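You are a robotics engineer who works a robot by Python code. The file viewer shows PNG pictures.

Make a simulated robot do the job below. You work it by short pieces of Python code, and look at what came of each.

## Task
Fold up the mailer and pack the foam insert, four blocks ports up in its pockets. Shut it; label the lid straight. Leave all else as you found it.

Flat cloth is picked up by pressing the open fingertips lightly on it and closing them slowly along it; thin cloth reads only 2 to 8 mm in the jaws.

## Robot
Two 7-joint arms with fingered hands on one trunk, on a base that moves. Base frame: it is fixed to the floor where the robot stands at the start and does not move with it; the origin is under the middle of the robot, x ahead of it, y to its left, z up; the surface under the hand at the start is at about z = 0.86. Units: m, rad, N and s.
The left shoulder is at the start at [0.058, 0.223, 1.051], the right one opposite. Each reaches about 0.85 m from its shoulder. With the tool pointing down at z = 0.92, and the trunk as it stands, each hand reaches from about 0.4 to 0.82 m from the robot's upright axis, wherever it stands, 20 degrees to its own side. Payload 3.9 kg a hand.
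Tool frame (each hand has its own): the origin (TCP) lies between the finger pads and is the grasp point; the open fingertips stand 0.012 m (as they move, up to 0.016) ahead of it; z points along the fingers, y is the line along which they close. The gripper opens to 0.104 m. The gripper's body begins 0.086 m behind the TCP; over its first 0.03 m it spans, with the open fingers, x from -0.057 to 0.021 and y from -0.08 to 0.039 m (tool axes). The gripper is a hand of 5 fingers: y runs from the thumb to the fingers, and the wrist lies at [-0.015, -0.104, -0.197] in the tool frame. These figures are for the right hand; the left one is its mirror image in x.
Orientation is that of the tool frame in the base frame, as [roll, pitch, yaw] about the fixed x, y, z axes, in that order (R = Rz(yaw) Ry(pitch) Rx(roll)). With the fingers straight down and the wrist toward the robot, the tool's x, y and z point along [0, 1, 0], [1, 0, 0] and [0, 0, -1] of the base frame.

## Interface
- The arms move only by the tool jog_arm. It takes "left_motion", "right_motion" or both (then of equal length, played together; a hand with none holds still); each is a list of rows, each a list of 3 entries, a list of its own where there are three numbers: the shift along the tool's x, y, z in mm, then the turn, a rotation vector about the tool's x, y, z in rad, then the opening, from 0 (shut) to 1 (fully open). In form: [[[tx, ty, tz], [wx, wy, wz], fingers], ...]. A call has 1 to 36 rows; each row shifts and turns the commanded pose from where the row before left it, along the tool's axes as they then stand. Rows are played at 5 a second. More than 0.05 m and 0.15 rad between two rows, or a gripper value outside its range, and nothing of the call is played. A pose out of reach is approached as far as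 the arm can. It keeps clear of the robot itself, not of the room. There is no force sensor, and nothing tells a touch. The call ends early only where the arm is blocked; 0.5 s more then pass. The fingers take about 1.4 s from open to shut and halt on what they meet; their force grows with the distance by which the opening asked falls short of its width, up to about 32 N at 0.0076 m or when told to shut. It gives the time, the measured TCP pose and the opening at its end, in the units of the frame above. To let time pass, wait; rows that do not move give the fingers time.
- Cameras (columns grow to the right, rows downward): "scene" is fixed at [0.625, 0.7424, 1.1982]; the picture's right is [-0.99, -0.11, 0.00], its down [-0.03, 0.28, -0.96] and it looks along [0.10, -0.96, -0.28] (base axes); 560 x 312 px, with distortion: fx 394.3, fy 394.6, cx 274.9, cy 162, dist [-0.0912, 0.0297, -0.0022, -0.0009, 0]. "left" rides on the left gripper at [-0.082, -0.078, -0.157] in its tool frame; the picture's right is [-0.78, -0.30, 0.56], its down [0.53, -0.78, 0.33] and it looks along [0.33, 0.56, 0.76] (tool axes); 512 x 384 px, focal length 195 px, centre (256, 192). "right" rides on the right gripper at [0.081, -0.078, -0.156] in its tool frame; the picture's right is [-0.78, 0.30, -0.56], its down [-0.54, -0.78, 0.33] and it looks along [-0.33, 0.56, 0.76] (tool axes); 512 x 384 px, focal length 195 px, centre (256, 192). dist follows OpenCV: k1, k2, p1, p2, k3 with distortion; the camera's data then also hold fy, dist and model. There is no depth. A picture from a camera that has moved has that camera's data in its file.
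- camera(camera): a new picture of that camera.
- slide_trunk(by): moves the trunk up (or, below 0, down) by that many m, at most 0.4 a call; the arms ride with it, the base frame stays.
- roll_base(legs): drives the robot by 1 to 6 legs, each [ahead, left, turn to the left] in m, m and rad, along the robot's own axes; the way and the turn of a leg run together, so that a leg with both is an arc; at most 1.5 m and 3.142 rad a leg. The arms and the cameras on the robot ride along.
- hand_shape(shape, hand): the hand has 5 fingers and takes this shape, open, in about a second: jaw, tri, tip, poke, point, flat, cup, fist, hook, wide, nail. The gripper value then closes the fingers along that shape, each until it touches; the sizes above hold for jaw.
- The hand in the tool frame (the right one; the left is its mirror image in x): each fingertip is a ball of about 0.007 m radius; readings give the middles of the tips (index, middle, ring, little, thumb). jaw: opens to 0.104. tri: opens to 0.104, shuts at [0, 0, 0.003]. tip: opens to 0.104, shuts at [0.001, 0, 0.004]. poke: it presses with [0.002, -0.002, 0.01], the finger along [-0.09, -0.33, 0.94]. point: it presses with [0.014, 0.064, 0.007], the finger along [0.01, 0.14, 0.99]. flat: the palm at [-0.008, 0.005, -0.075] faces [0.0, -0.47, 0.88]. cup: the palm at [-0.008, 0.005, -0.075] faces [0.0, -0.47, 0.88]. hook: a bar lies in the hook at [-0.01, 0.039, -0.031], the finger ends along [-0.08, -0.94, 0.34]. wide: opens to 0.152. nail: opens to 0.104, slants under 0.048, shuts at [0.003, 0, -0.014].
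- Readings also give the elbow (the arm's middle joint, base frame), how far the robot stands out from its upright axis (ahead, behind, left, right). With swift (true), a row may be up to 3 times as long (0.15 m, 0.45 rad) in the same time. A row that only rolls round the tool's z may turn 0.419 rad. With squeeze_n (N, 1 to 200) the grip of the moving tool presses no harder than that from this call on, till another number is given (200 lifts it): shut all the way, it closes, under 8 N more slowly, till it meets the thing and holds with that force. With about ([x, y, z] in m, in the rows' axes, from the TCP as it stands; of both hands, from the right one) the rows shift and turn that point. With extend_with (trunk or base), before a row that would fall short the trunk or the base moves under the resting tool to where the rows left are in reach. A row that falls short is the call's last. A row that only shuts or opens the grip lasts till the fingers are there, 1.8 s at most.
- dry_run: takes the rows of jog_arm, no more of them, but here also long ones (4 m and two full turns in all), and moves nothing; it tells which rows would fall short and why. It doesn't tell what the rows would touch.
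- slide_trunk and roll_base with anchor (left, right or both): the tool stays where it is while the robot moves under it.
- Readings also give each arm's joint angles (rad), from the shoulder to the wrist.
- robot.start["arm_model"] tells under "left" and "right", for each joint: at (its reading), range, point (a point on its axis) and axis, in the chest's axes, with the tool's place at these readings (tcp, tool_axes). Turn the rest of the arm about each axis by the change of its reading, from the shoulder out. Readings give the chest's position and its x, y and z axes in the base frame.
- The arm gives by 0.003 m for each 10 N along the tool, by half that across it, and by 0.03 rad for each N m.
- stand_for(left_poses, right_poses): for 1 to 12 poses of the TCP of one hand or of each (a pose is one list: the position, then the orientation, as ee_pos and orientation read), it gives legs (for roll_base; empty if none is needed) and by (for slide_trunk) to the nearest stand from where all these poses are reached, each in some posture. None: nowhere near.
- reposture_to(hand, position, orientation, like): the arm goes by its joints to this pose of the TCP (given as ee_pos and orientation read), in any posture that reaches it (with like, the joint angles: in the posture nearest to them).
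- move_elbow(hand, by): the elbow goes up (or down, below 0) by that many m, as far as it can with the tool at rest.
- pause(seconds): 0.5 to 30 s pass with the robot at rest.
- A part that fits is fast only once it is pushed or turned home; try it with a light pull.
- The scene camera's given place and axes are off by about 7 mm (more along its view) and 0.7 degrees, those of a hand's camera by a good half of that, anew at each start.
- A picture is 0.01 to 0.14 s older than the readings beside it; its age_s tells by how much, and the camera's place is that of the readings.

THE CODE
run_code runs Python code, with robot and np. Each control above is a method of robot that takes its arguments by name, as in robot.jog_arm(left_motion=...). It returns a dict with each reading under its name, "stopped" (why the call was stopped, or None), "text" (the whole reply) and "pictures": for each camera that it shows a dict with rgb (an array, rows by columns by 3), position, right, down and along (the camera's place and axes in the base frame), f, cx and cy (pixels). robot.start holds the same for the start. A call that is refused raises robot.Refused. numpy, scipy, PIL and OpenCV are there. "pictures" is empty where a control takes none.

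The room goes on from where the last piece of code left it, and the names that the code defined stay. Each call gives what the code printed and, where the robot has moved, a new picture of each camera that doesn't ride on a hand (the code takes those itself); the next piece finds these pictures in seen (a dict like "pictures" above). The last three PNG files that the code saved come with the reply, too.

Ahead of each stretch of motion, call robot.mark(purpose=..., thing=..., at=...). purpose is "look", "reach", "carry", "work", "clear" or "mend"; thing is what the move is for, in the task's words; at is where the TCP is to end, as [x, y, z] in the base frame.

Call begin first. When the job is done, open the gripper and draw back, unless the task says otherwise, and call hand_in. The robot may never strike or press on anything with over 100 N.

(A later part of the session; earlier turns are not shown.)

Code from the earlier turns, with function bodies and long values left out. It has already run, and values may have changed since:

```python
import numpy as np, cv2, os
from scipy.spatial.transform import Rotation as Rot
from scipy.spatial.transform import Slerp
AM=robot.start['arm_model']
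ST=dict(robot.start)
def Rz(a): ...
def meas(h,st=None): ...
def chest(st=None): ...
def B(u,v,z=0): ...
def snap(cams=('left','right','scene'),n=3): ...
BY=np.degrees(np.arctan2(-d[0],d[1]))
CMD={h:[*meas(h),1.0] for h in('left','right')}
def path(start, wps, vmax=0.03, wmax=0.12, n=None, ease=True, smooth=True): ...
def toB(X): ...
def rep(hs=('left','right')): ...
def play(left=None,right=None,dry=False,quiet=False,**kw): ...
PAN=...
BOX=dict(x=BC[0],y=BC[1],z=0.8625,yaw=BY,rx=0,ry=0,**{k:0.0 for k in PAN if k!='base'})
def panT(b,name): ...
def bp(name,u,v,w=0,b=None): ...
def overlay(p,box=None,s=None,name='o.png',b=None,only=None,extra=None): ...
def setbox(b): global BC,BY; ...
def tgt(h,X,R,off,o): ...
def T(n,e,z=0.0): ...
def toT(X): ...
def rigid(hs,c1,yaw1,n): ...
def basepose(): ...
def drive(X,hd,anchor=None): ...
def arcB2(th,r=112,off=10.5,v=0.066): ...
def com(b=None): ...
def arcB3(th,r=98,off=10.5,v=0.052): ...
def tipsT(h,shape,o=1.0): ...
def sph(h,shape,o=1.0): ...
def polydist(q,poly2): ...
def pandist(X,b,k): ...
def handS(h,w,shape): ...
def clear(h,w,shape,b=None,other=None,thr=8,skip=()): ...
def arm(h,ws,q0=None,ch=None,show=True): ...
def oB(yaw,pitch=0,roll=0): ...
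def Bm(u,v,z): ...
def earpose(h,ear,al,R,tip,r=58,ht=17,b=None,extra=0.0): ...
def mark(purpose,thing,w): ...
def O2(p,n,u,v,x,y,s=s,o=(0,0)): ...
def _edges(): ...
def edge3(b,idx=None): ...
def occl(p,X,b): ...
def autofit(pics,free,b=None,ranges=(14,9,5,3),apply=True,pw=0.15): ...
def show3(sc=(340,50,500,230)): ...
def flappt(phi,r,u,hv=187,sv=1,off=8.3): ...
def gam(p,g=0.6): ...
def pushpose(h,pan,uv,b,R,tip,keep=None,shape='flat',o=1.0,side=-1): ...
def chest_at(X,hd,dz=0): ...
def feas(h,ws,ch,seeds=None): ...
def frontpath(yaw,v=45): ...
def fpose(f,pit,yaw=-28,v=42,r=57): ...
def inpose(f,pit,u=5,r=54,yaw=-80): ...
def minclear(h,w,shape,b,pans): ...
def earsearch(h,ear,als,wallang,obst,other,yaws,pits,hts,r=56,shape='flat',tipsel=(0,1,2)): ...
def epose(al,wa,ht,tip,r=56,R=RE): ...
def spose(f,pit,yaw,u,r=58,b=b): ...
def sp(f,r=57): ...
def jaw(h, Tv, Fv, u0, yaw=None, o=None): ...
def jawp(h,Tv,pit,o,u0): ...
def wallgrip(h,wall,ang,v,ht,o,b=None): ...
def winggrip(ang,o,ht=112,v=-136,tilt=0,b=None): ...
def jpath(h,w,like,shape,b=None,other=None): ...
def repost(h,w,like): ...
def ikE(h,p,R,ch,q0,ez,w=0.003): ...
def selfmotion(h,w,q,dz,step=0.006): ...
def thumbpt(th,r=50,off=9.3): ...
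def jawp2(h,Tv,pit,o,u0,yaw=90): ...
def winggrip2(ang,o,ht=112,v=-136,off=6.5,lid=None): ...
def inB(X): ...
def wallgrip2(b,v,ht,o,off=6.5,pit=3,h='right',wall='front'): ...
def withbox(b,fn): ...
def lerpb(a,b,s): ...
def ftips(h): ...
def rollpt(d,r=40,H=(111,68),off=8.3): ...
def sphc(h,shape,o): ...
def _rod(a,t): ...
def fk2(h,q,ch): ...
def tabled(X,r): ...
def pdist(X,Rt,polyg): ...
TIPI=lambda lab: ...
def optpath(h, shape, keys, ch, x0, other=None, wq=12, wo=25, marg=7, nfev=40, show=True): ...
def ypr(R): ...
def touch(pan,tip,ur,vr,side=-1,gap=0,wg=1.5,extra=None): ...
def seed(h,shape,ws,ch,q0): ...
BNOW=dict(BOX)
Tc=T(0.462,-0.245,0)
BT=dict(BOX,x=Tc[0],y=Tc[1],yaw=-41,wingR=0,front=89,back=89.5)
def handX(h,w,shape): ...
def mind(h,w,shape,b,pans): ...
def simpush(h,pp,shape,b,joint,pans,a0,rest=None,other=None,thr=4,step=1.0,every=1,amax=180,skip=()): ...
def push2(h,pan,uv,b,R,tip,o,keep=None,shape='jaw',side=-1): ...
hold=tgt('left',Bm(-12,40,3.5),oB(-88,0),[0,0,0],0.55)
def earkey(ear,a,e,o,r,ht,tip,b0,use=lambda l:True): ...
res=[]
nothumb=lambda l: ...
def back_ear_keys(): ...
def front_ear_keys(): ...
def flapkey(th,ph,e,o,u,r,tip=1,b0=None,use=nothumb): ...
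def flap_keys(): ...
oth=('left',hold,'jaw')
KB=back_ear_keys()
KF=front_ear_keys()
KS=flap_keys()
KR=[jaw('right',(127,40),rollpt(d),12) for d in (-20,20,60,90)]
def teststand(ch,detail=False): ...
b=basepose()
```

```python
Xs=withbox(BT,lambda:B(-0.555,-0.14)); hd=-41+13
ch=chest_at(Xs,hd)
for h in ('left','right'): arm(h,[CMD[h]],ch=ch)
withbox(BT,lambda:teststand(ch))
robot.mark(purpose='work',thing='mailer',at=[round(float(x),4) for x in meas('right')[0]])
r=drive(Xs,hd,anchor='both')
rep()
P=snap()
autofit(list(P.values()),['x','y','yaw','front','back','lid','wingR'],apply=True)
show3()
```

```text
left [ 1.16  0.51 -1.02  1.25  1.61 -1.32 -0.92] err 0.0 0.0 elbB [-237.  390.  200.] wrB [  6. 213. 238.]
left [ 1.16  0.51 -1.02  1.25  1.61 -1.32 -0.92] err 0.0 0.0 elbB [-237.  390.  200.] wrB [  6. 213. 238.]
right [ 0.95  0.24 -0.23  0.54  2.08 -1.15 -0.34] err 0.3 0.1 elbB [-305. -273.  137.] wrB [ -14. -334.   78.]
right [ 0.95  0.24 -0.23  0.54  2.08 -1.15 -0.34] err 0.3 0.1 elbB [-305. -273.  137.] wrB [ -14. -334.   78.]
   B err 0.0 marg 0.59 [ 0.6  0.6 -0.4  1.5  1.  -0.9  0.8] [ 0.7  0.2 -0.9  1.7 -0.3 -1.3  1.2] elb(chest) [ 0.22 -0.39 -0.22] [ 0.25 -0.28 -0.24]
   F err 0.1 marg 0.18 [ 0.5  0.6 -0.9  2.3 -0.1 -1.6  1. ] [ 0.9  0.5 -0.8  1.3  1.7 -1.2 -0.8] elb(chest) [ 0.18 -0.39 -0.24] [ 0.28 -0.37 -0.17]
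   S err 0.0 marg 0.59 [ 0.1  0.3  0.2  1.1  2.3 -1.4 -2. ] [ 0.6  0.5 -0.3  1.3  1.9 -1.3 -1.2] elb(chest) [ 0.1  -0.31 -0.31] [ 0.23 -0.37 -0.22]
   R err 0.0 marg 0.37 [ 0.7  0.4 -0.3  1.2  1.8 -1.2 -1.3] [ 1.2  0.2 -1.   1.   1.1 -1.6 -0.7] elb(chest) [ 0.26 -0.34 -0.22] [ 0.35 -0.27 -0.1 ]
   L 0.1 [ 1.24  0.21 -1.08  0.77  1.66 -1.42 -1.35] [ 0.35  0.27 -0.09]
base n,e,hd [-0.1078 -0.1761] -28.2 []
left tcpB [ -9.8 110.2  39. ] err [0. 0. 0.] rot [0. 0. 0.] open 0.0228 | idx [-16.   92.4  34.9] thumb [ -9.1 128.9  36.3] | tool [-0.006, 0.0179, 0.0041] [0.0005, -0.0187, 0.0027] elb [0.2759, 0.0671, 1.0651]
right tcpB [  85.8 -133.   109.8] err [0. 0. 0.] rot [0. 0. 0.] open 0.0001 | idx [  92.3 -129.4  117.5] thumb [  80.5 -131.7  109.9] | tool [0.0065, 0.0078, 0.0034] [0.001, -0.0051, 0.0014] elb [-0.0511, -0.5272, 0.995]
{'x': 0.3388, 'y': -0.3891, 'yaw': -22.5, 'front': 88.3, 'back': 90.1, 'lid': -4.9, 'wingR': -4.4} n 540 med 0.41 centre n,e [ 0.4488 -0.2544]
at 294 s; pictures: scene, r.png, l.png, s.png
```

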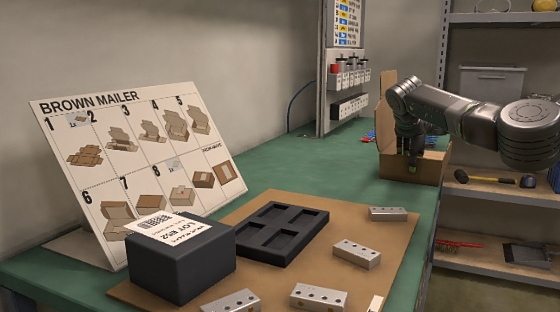

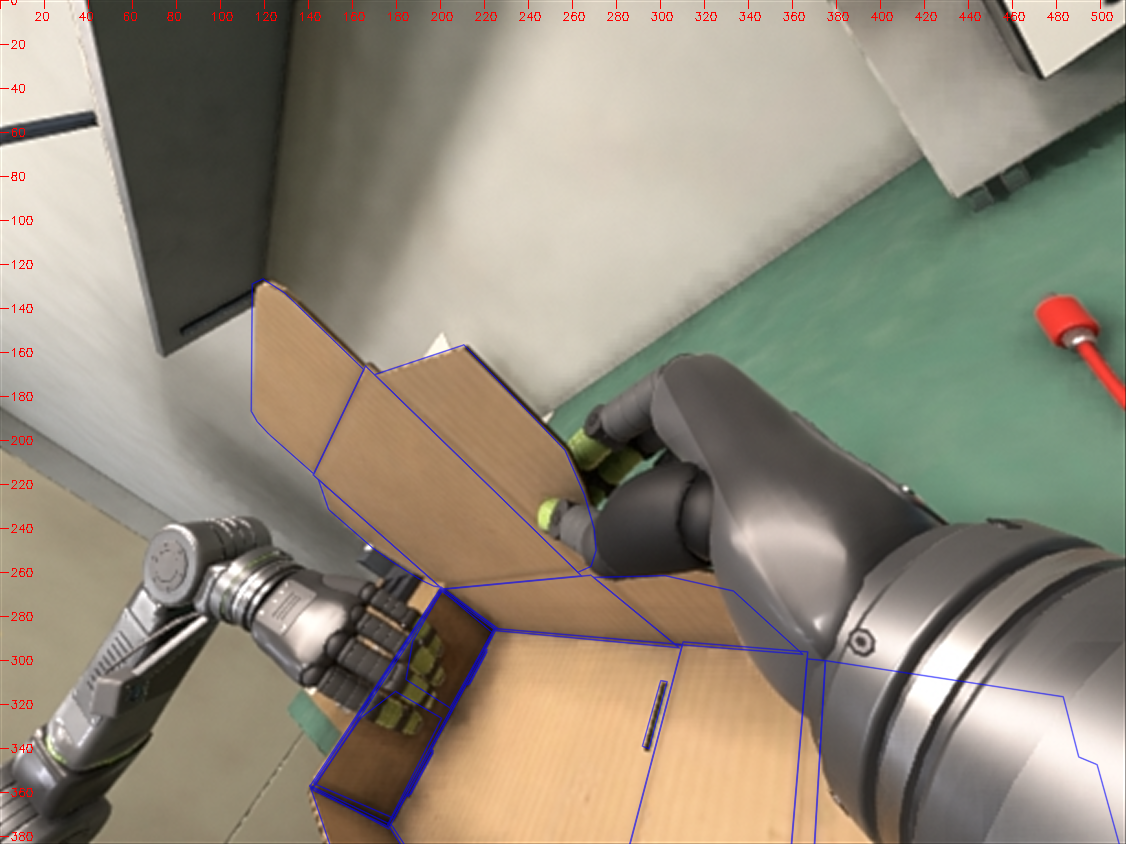

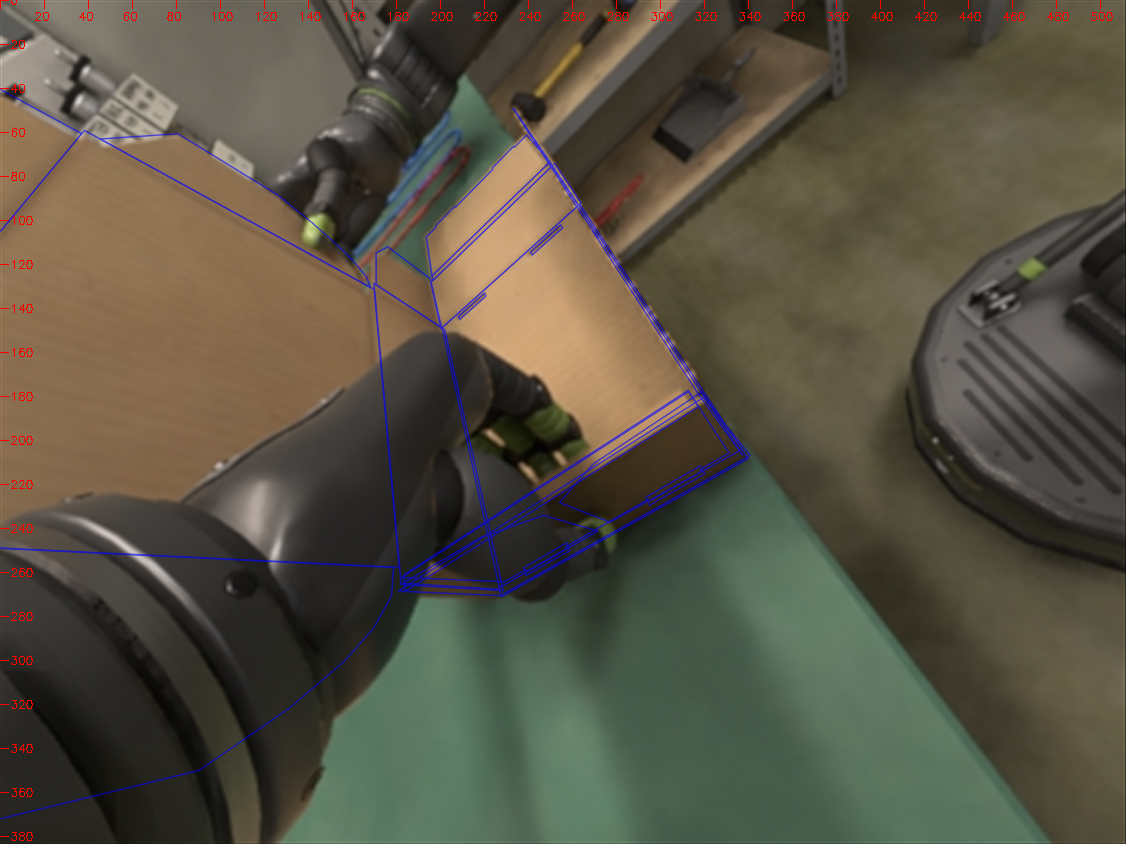

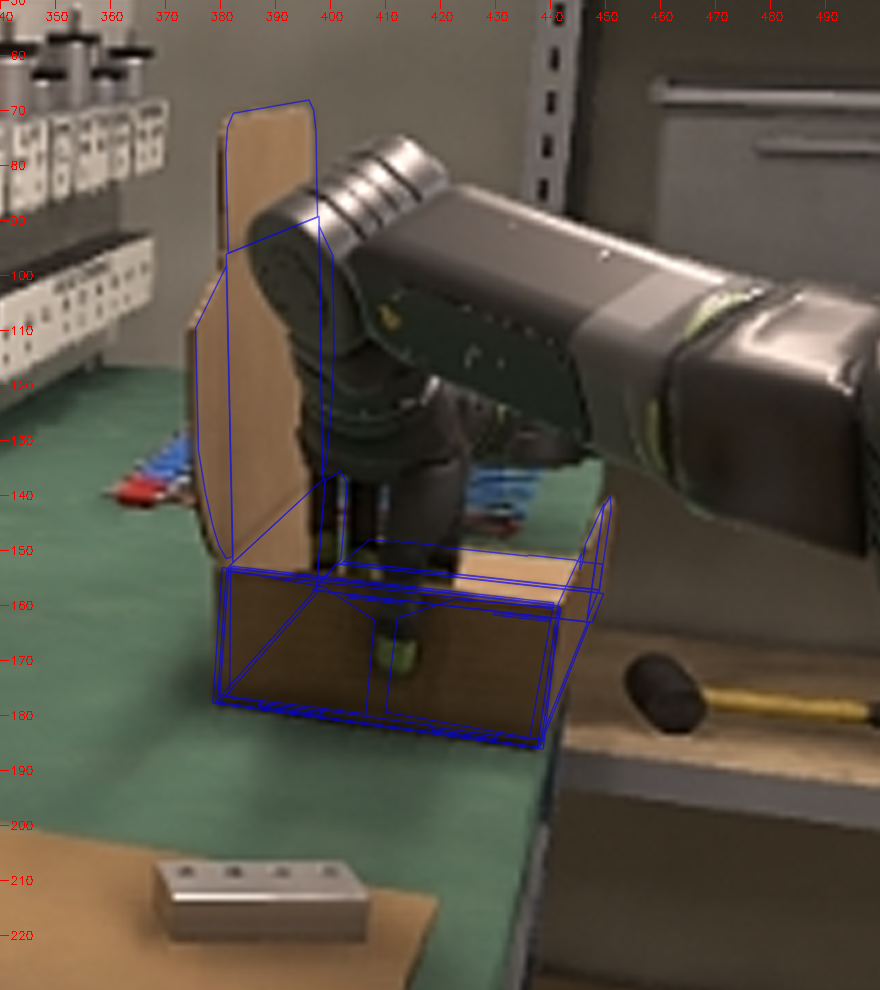

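```python
c=CMD['left']; w=(c[0]+Rz(BY)@np.array([0,0.005,0]),c[1],0.0)
old=list(CMD['left']); CMD['left']=list(w)
D=rigid(['left','right'],np.array([Tc[0],Tc[1],0.8625]),-41,8); CMD['left']=old
mark('work','mailer',D['left'][-1])
play(left=[(w[0],w[1],0.08),(w[0],w[1],0.0)]+D['left'],right=[tuple(CMD['right'])]*2+D['right'],dry=True)
play(left=[(w[0],w[1],0.08),(w[0],w[1],0.0)]+D['left'],right=[tuple(CMD['right'])]*2+D['right'])
P=snap(); setbox(dict(BOX,x=Tc[0],y=Tc[1],yaw=-41))
autofit(list(P.values()),['x','y','yaw','front','back','lid','wingR'],apply=True)
rep()
show3()
```

```text
10 rows: ['every row is in reach']
left tcpB [ 40.7 120.4  39.7] err [ 0.3 -0.1  0.7] rot [-0.1  0.1 -0.3] open 0.0019 | idx [ 31.8 115.2  36.4] thumb [ 43.3 130.2  37. ] | tool [-0.0066, 0.0079, 0.0033] [-0.0008, -0.0101, 0.0027] elb [0.2734, -0.029, 1.1019]
right tcpB [  51.2 -145.4  111.2] err [-0.2 -0.3  1.4] rot [-0.  -0.1 -0.1] open 0.0001 | idx [  58.5 -144.2  118.9] thumb [  47.4 -142.2  109.8] | tool [0.0065, 0.0078, 0.0034] [-0.0006, -0.0048, 0.0019] elb [-0.1527, -0.5064, 0.915]
{'x': 0.3536, 'y': -0.386, 'yaw': -40.0, 'front': 89.0, 'back': 86.8, 'lid': 0.5, 'wingR': -0.4} n 594 med 0.5 centre n,e [ 0.4617 -0.2466]
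left tcpB [ -6.7 115.2  39.7] err [ 0.3 -0.   0.7] rot [-0.1  0.1 -0.3] open 0.0019 | idx [-13.6 107.6  36.4] thumb [ -7.1 125.3  37. ] | tool [-0.0066, 0.0079, 0.0033] [-0.0008, -0.0101, 0.0027] elb [0.2734, -0.029, 1.1019]
right tcpB [  83.1 -135.2  111.2] err [-0.1 -0.3  1.4] rot [-0.  -0.1 -0.1] open 0.0001 | idx [  89.7 -131.8  118.9] thumb [  78.5 -133.3  109.8] | tool [0.0065, 0.0078, 0.0034] [-0.0006, -0.0048, 0.0019] elb [-0.1527, -0.5064, 0.915]
at 297 s; pictures: scene, r.png, l.png, s.png
```

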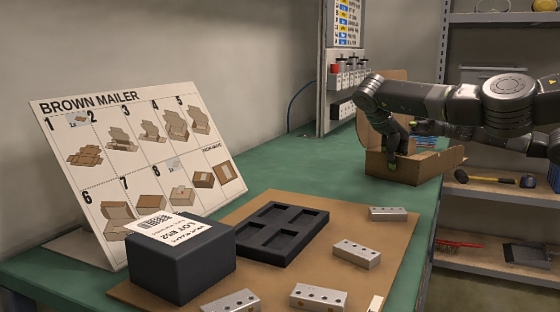

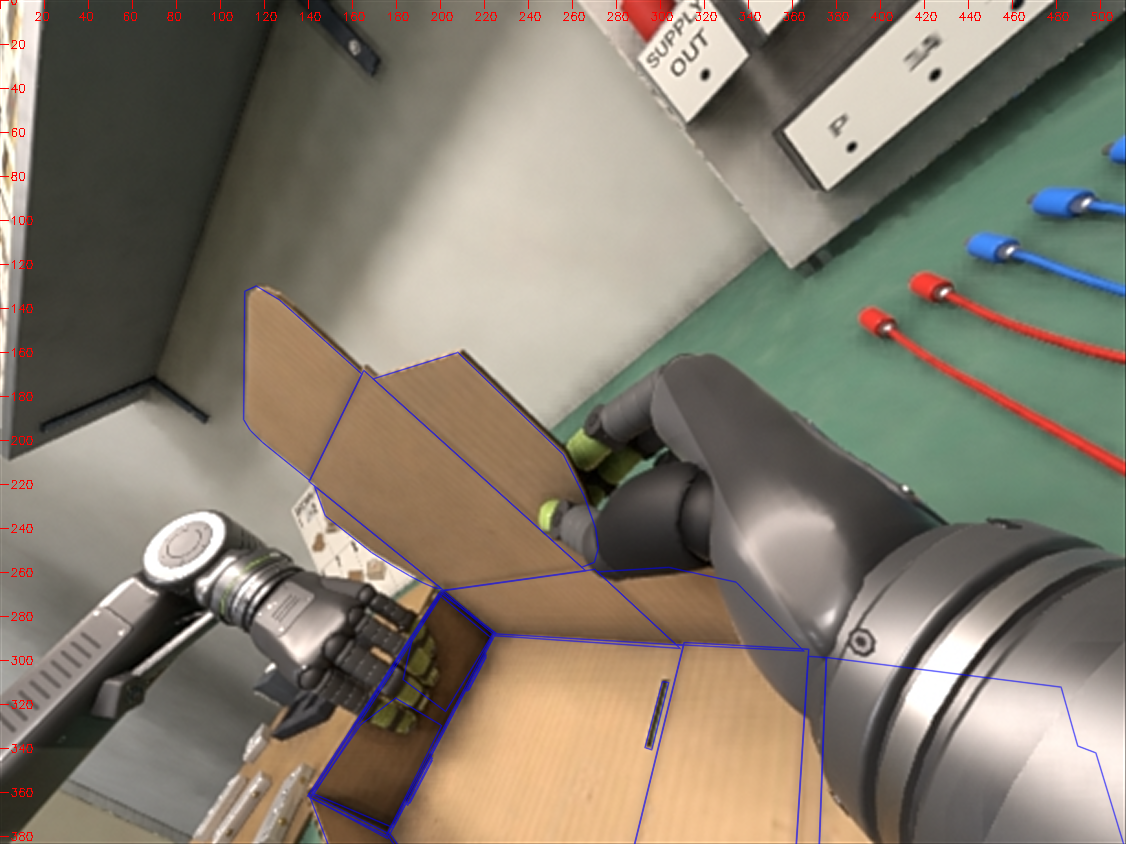

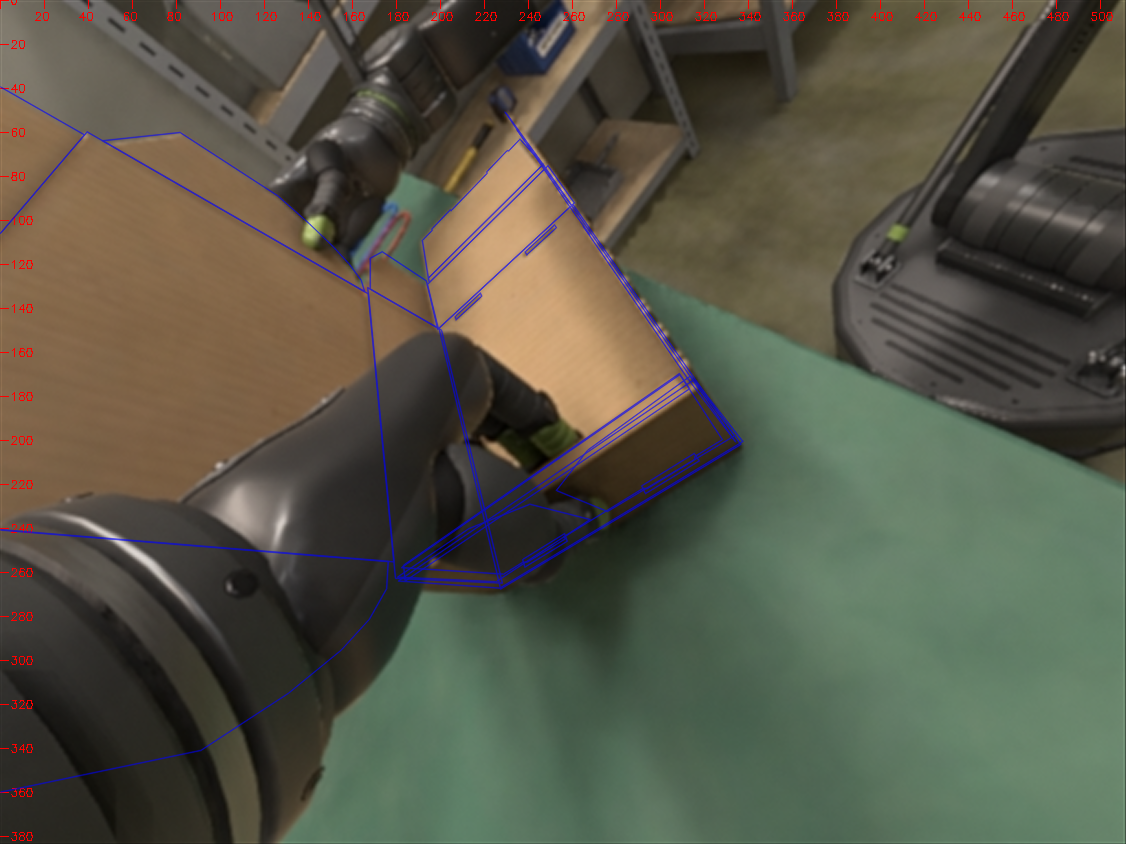

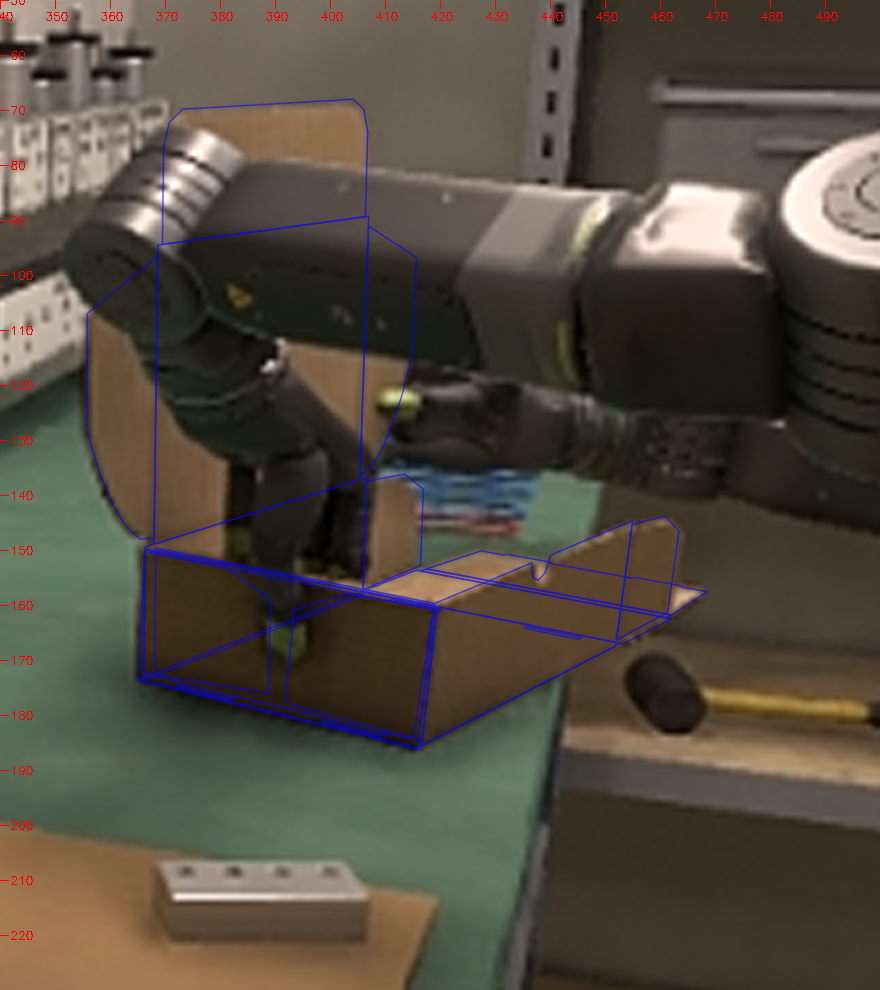

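```python
BOX['back']=88.5; BOX['lid']=-2.5; BOX['wingR']=0
hold=tgt('left',Bm(-10,40,3.5),oB(-88,0),[0,0,0],0.55); oth=('left',hold,'jaw')
c=CMD['left']; l0=(c[0],c[1],0.25)
LW=[(Bm(-8,113,84),c[1],0.27),(Bm(-9,70,92),hold[1],0.45),(Bm(-10,42,62),hold[1],0.55),(Bm(-10,40,14),hold[1],0.55),hold]
L=[l0]+path(l0,LW,vmax=0.028)
print([(i,clear('left',w,'jaw',thr=4)) for i,w in enumerate(L) if clear('left',w,'jaw',thr=4)])
KB=back_ear_keys()
pre=(KB[0][0]+Rz(BY)@np.array([0.012,0,0]),KB[0][1],0.45)
c=CMD['right']; r0=(c[0],c[1],0.35)
R_=[r0]+path(r0,[pre],vmax=0.025)
print([(i,clear('right',w,'jaw',thr=6)) for i,w in enumerate(R_) if clear('right',w,'jaw',thr=6)],len(L),len(R_))
mark('reach','mailer floor (hold)',hold)
play(left=L)
mark('reach','mailer back right ear',pre)
play(right=R_)
P=snap()
autofit(list(P.values()),['x','y','yaw','front','back','lid'],apply=True)
rep()
show3()
```

```text
[(8, ['base:midT 1', 'table:midT 3']), (9, ['base:midT -7', 'table:midT -5'])]
[] 10 10
left tcpB [-10.6  38.9  10.4] err [-0.6 -1.1  6.9] rot [-0.3  0.2 -0.1] open 0.0542 | idx [-15.3   4.1   6.4] thumb [-11.   74.8   7.3] | tool [-0.0059, 0.0346, 0.0042] [0.0008, -0.0359, 0.0029] elb [0.2624, -0.035, 1.0707]
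right tcpB [  67.9 -168.7   40.2] err [ 0.  -1.1 -0. ] rot [ 0.1 -0.2 -0.3] open 0.0469 | idx [  97.  -160.5   40.1] thumb [  36.5 -168.3   39.8] | tool [0.0055, 0.0295, 0.0038] [-0.0001, -0.0312, 0.0032] elb [-0.1735, -0.6017, 1.0031]
{'x': 0.3535, 'y': -0.3876, 'yaw': -40.3, 'front': 86.7, 'back': 87.5, 'lid': -0.2} n 514 med 0.48 centre n,e [ 0.4622 -0.2481]
left tcpB [-10.7  40.5  11.9] err [ 0.5 -0.7  8.4] rot [-0.2  0.  -0.1] open 0.0571 | idx [-15.2   5.7   7.8] thumb [-12.2  77.3   8.8] | tool [-0.0059, 0.0346, 0.0042] [0.0, -0.0369, 0.003] elb [0.2624, -0.0315, 1.0751]
right tcpB [  67.9 -167.1   40.2] err [ 0.  -1.1 -0. ] rot [ 0.1 -0.2 -0.3] open 0.0469 | idx [  97.  -158.6   40.1] thumb [  36.6 -166.8   39.8] | tool [0.0055, 0.0295, 0.0038] [-0.0001, -0.0312, 0.0032] elb [-0.1735, -0.6017, 1.0031]
at 304 s; pictures: scene, r.png, l.png, s.png
```

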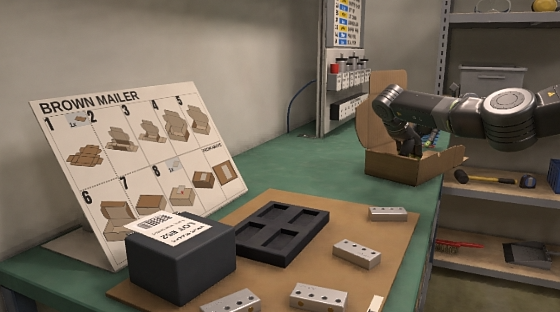

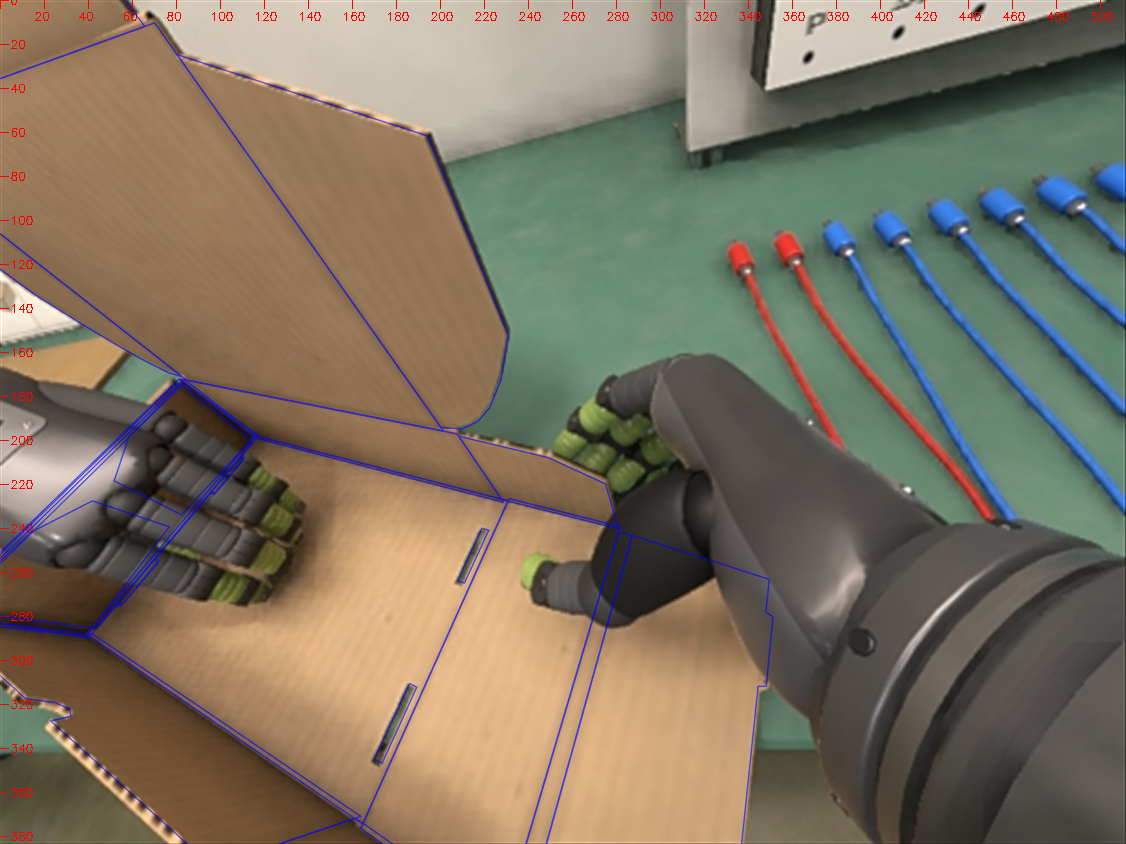

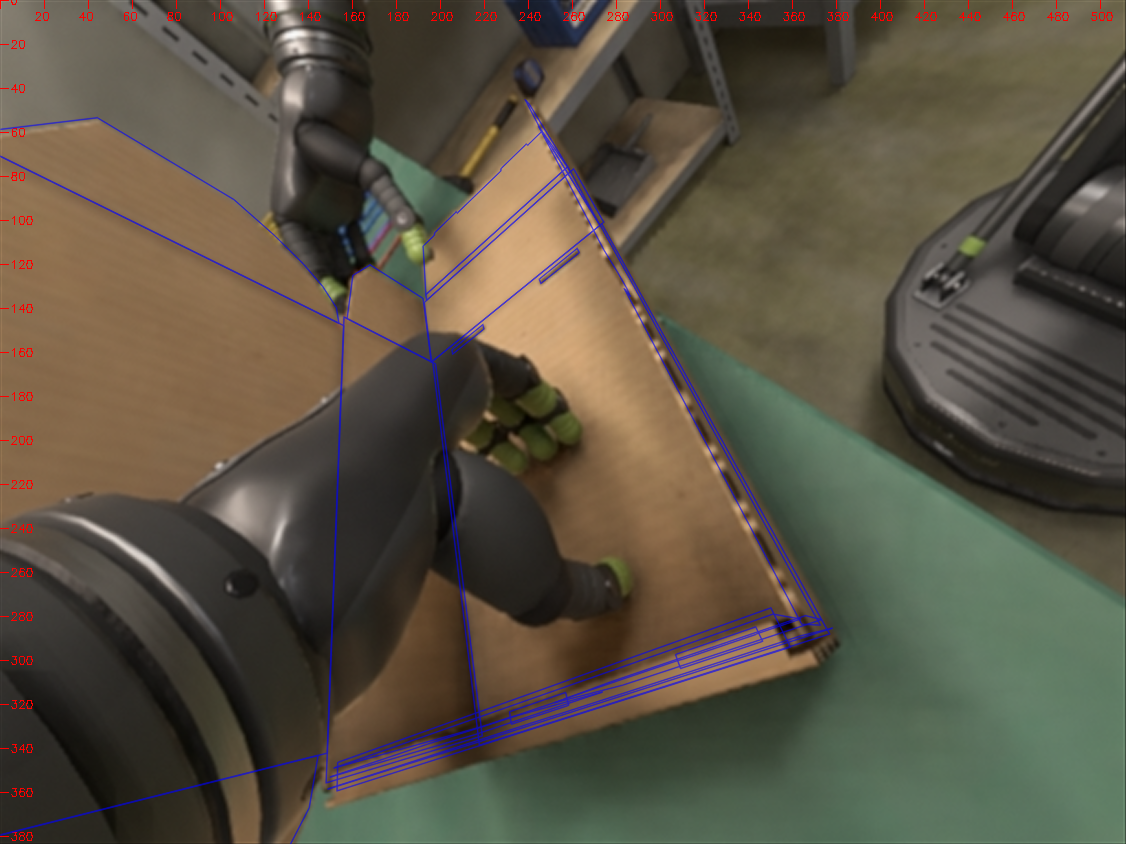

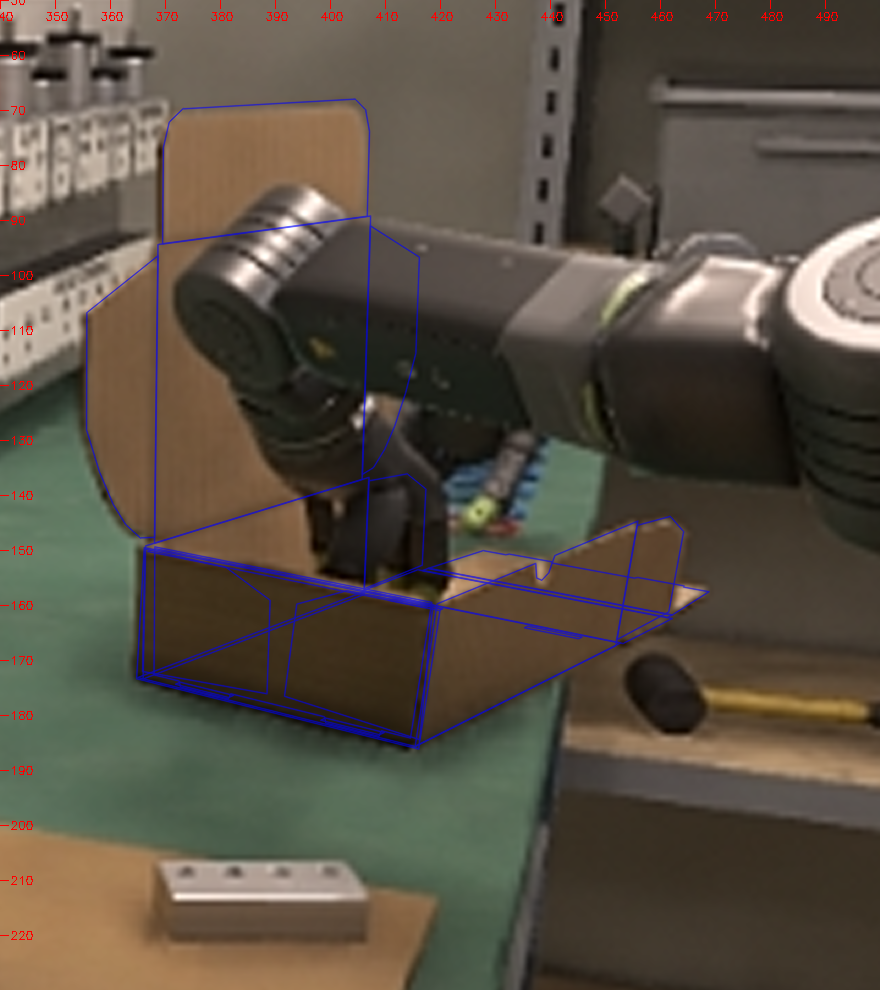

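```python
KB=back_ear_keys(); KF=front_ear_keys()
pp=path(CMD['right'],KB,vmax=0.02)
e=KB[-1]; d=lambda *a: Rz(BY)@np.array(a)/1000.
sl=Slerp([0,1],Rot.from_matrix([e[1],KF[0][1]]))
X1=(e[0]+d(-10,-14,30),sl(0.1).as_matrix(),0.5); X2=(e[0]+d(-40,-50,62),sl(0.4).as_matrix(),0.42)
preF=(KF[0][0]+d(-12,0,0),KF[0][1],0.3); X3=(preF[0]+d(0,10,52),KF[0][1],0.3)
tr=path(e,[X1,X2,X3,preF],vmax=0.03)
simpush('right',pp+tr[:4],'jaw',BOX,'earBR',['earBR'],0,rest=lambda m:0.53*m,other=oth,thr=6,every=2)
print([(i,clear('right',w,'jaw',dict(BOX,earBR=90),other=oth,thr=7)) for i,w in enumerate(tr) if clear('right',w,'jaw',dict(BOX,earBR=90),other=oth,thr=7)])
play(right=pp+tr+path(preF,KF,vmax=0.02),dry=True)
mark('work','mailer back right ear',e)
play(right=pp)
P=snap(); setbox(dict(BOX,earBR=165))
autofit(list(P.values()),['x','y','yaw','earBR','back'],apply=True)
show3()
```

```text
0 earBR 0 earBR:idxT 6.7 [ 119. -158.  -16.] [  63. -167.   40.] []
2 earBR 31.0 earBR:idxT 0.2 [ 119. -164.  -10.] [  31. -171.   42.] []
4 earBR 69.0 earBR:idxT -0.2 [ 119. -169.   -9.] [   1. -149.   43.] []
6 earBR 100.0 earBR:idxT -0.1 [ 121. -170.   -9.] [  -8. -118.   41.] []
8 earBR 129.0 earBR:idxT -0.2 [ 123. -170.   -9.] [ -1. -90.  39.] []
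10 earBR 161.0 earBR:idxT 0.3 [ 126. -171.  -10.] [ 19. -68.  37.] []
12 earBR 164.0 earBR:idxT 0.7 [ 133. -170.  -10.] [ 22. -68.  43.] []
14 earBR 88.0 earBR:ringT 17.0 [ 165. -159.   -4.] [  5. -91.  81.] []
[(0, ['earBR:litT -7']), (1, ['earBR:ringT 2'])]
42 rows: ['every row is in reach']
right tcpB [ 23.6 -67.5  36.6] err [ 0.1 -1.5 -0.2] rot [ 0.3 -0.   0.2] open 0.0566 | idx [ 58.  -64.4  49. ] thumb [ -8.2 -64.2  19.1] | tool [0.0056, 0.0361, 0.0041] [-0.0004, -0.0363, 0.0028] elb [-0.0856, -0.536, 0.9702]
{'x': 0.3546, 'y': -0.3887, 'yaw': -40.5, 'earBR': 164.1, 'back': 87.9} n 412 med 0.5 centre n,e [ 0.4636 -0.2488]
at 307 s; pictures: scene, r.png, l.png, s.png
```

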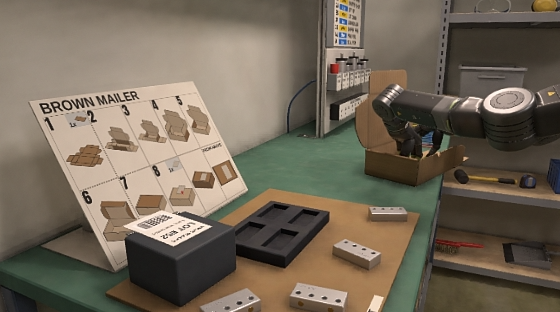

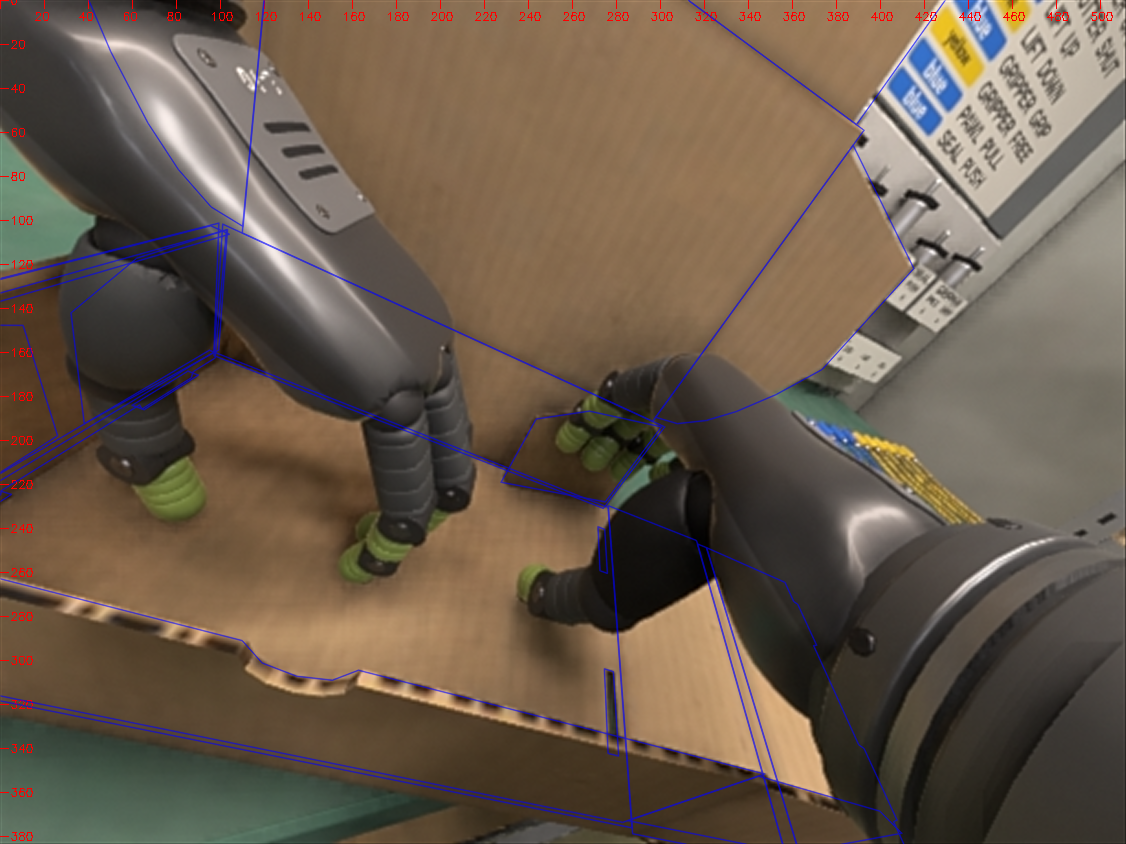

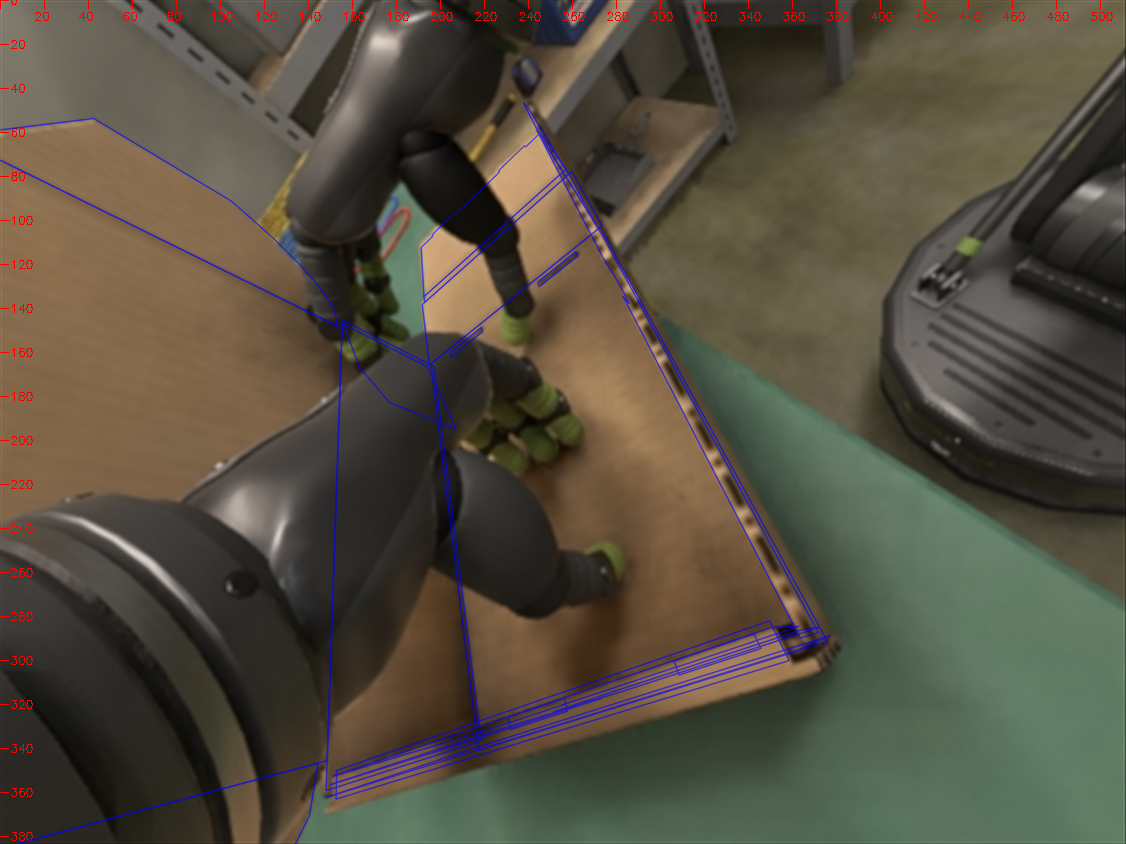

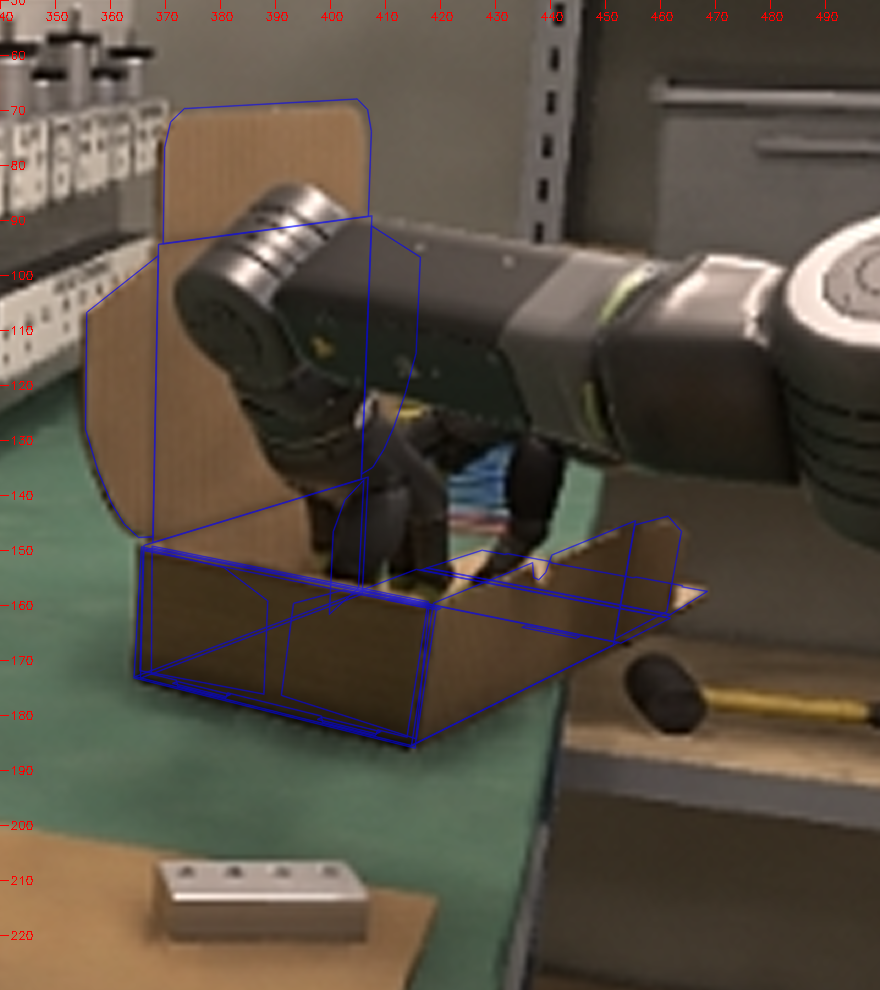

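```python
KF=front_ear_keys()
preF=(KF[0][0]+d(-12,0,0),KF[0][1],0.3); X3=(preF[0]+d(0,10,52),KF[0][1],0.3)
tr=path(CMD['right'],[X1,X2,X3,preF],vmax=0.03)
mark('reach','mailer front right ear',preF)
play(right=tr)
P=snap(); setbox(dict(BOX,earBR=88))
autofit(list(P.values()),['x','y','yaw','earBR','back','front'],apply=True)
overlay(P['right'],name='r0.png',s=2.2)
KF=front_ear_keys()
pp=path(CMD['right'],KF,vmax=0.02,wmax=0.13)
ok=min(mind('right',CMD['right'],'jaw',BOX,['earFR','front'])[0],99); print(ok)
mark('work','mailer front right ear',KF[-1])
play(right=pp)
P=snap(); setbox(dict(BOX,earFR=165))
autofit(list(P.values()),['x','y','yaw','earBR','earFR','front'],apply=True)
overlay(P['right'],name='r.png',s=2.2); overlay(P['left'],name='l.png',s=2.2)
```

```text
right tcpB [-131.2 -174.5   34. ] err [ 0.1 -1.7 -0.1] rot [-0.  -0.2 -0.2] open 0.0289 | idx [-109.3 -164.9   37.6] thumb [-152.  -177.9   23.2] | tool [0.0058, 0.0232, 0.0038] [0.0002, -0.0234, 0.0037] elb [-0.1957, -0.5934, 0.9764]
{'x': 0.3544, 'y': -0.388, 'yaw': -40.5, 'earBR': 85.3, 'back': 87.7, 'front': 86.2} n 495 med 0.45 centre n,e [ 0.4632 -0.2482]
9.951536327054479
right tcpB [-52.3 -88.5  35.4] err [ 0.9 -1.2  0.2] rot [-0.3 -0.2  0.1] open 0.0291 | idx [-57.  -66.7  39.4] thumb [ -55.2 -109.6   25.1] | tool [0.0055, 0.0216, 0.0041] [0.0002, -0.0234, 0.0037] elb [-0.1068, -0.6127, 1.0691]
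{'x': 0.3549, 'y': -0.3885, 'yaw': -40.7, 'earBR': 86.0, 'earFR': 166.3, 'front': 87.4} n 442 med 0.45 centre n,e [ 0.4637 -0.2485]
at 315 s; pictures: scene, r0.png, r.png, l.png
```

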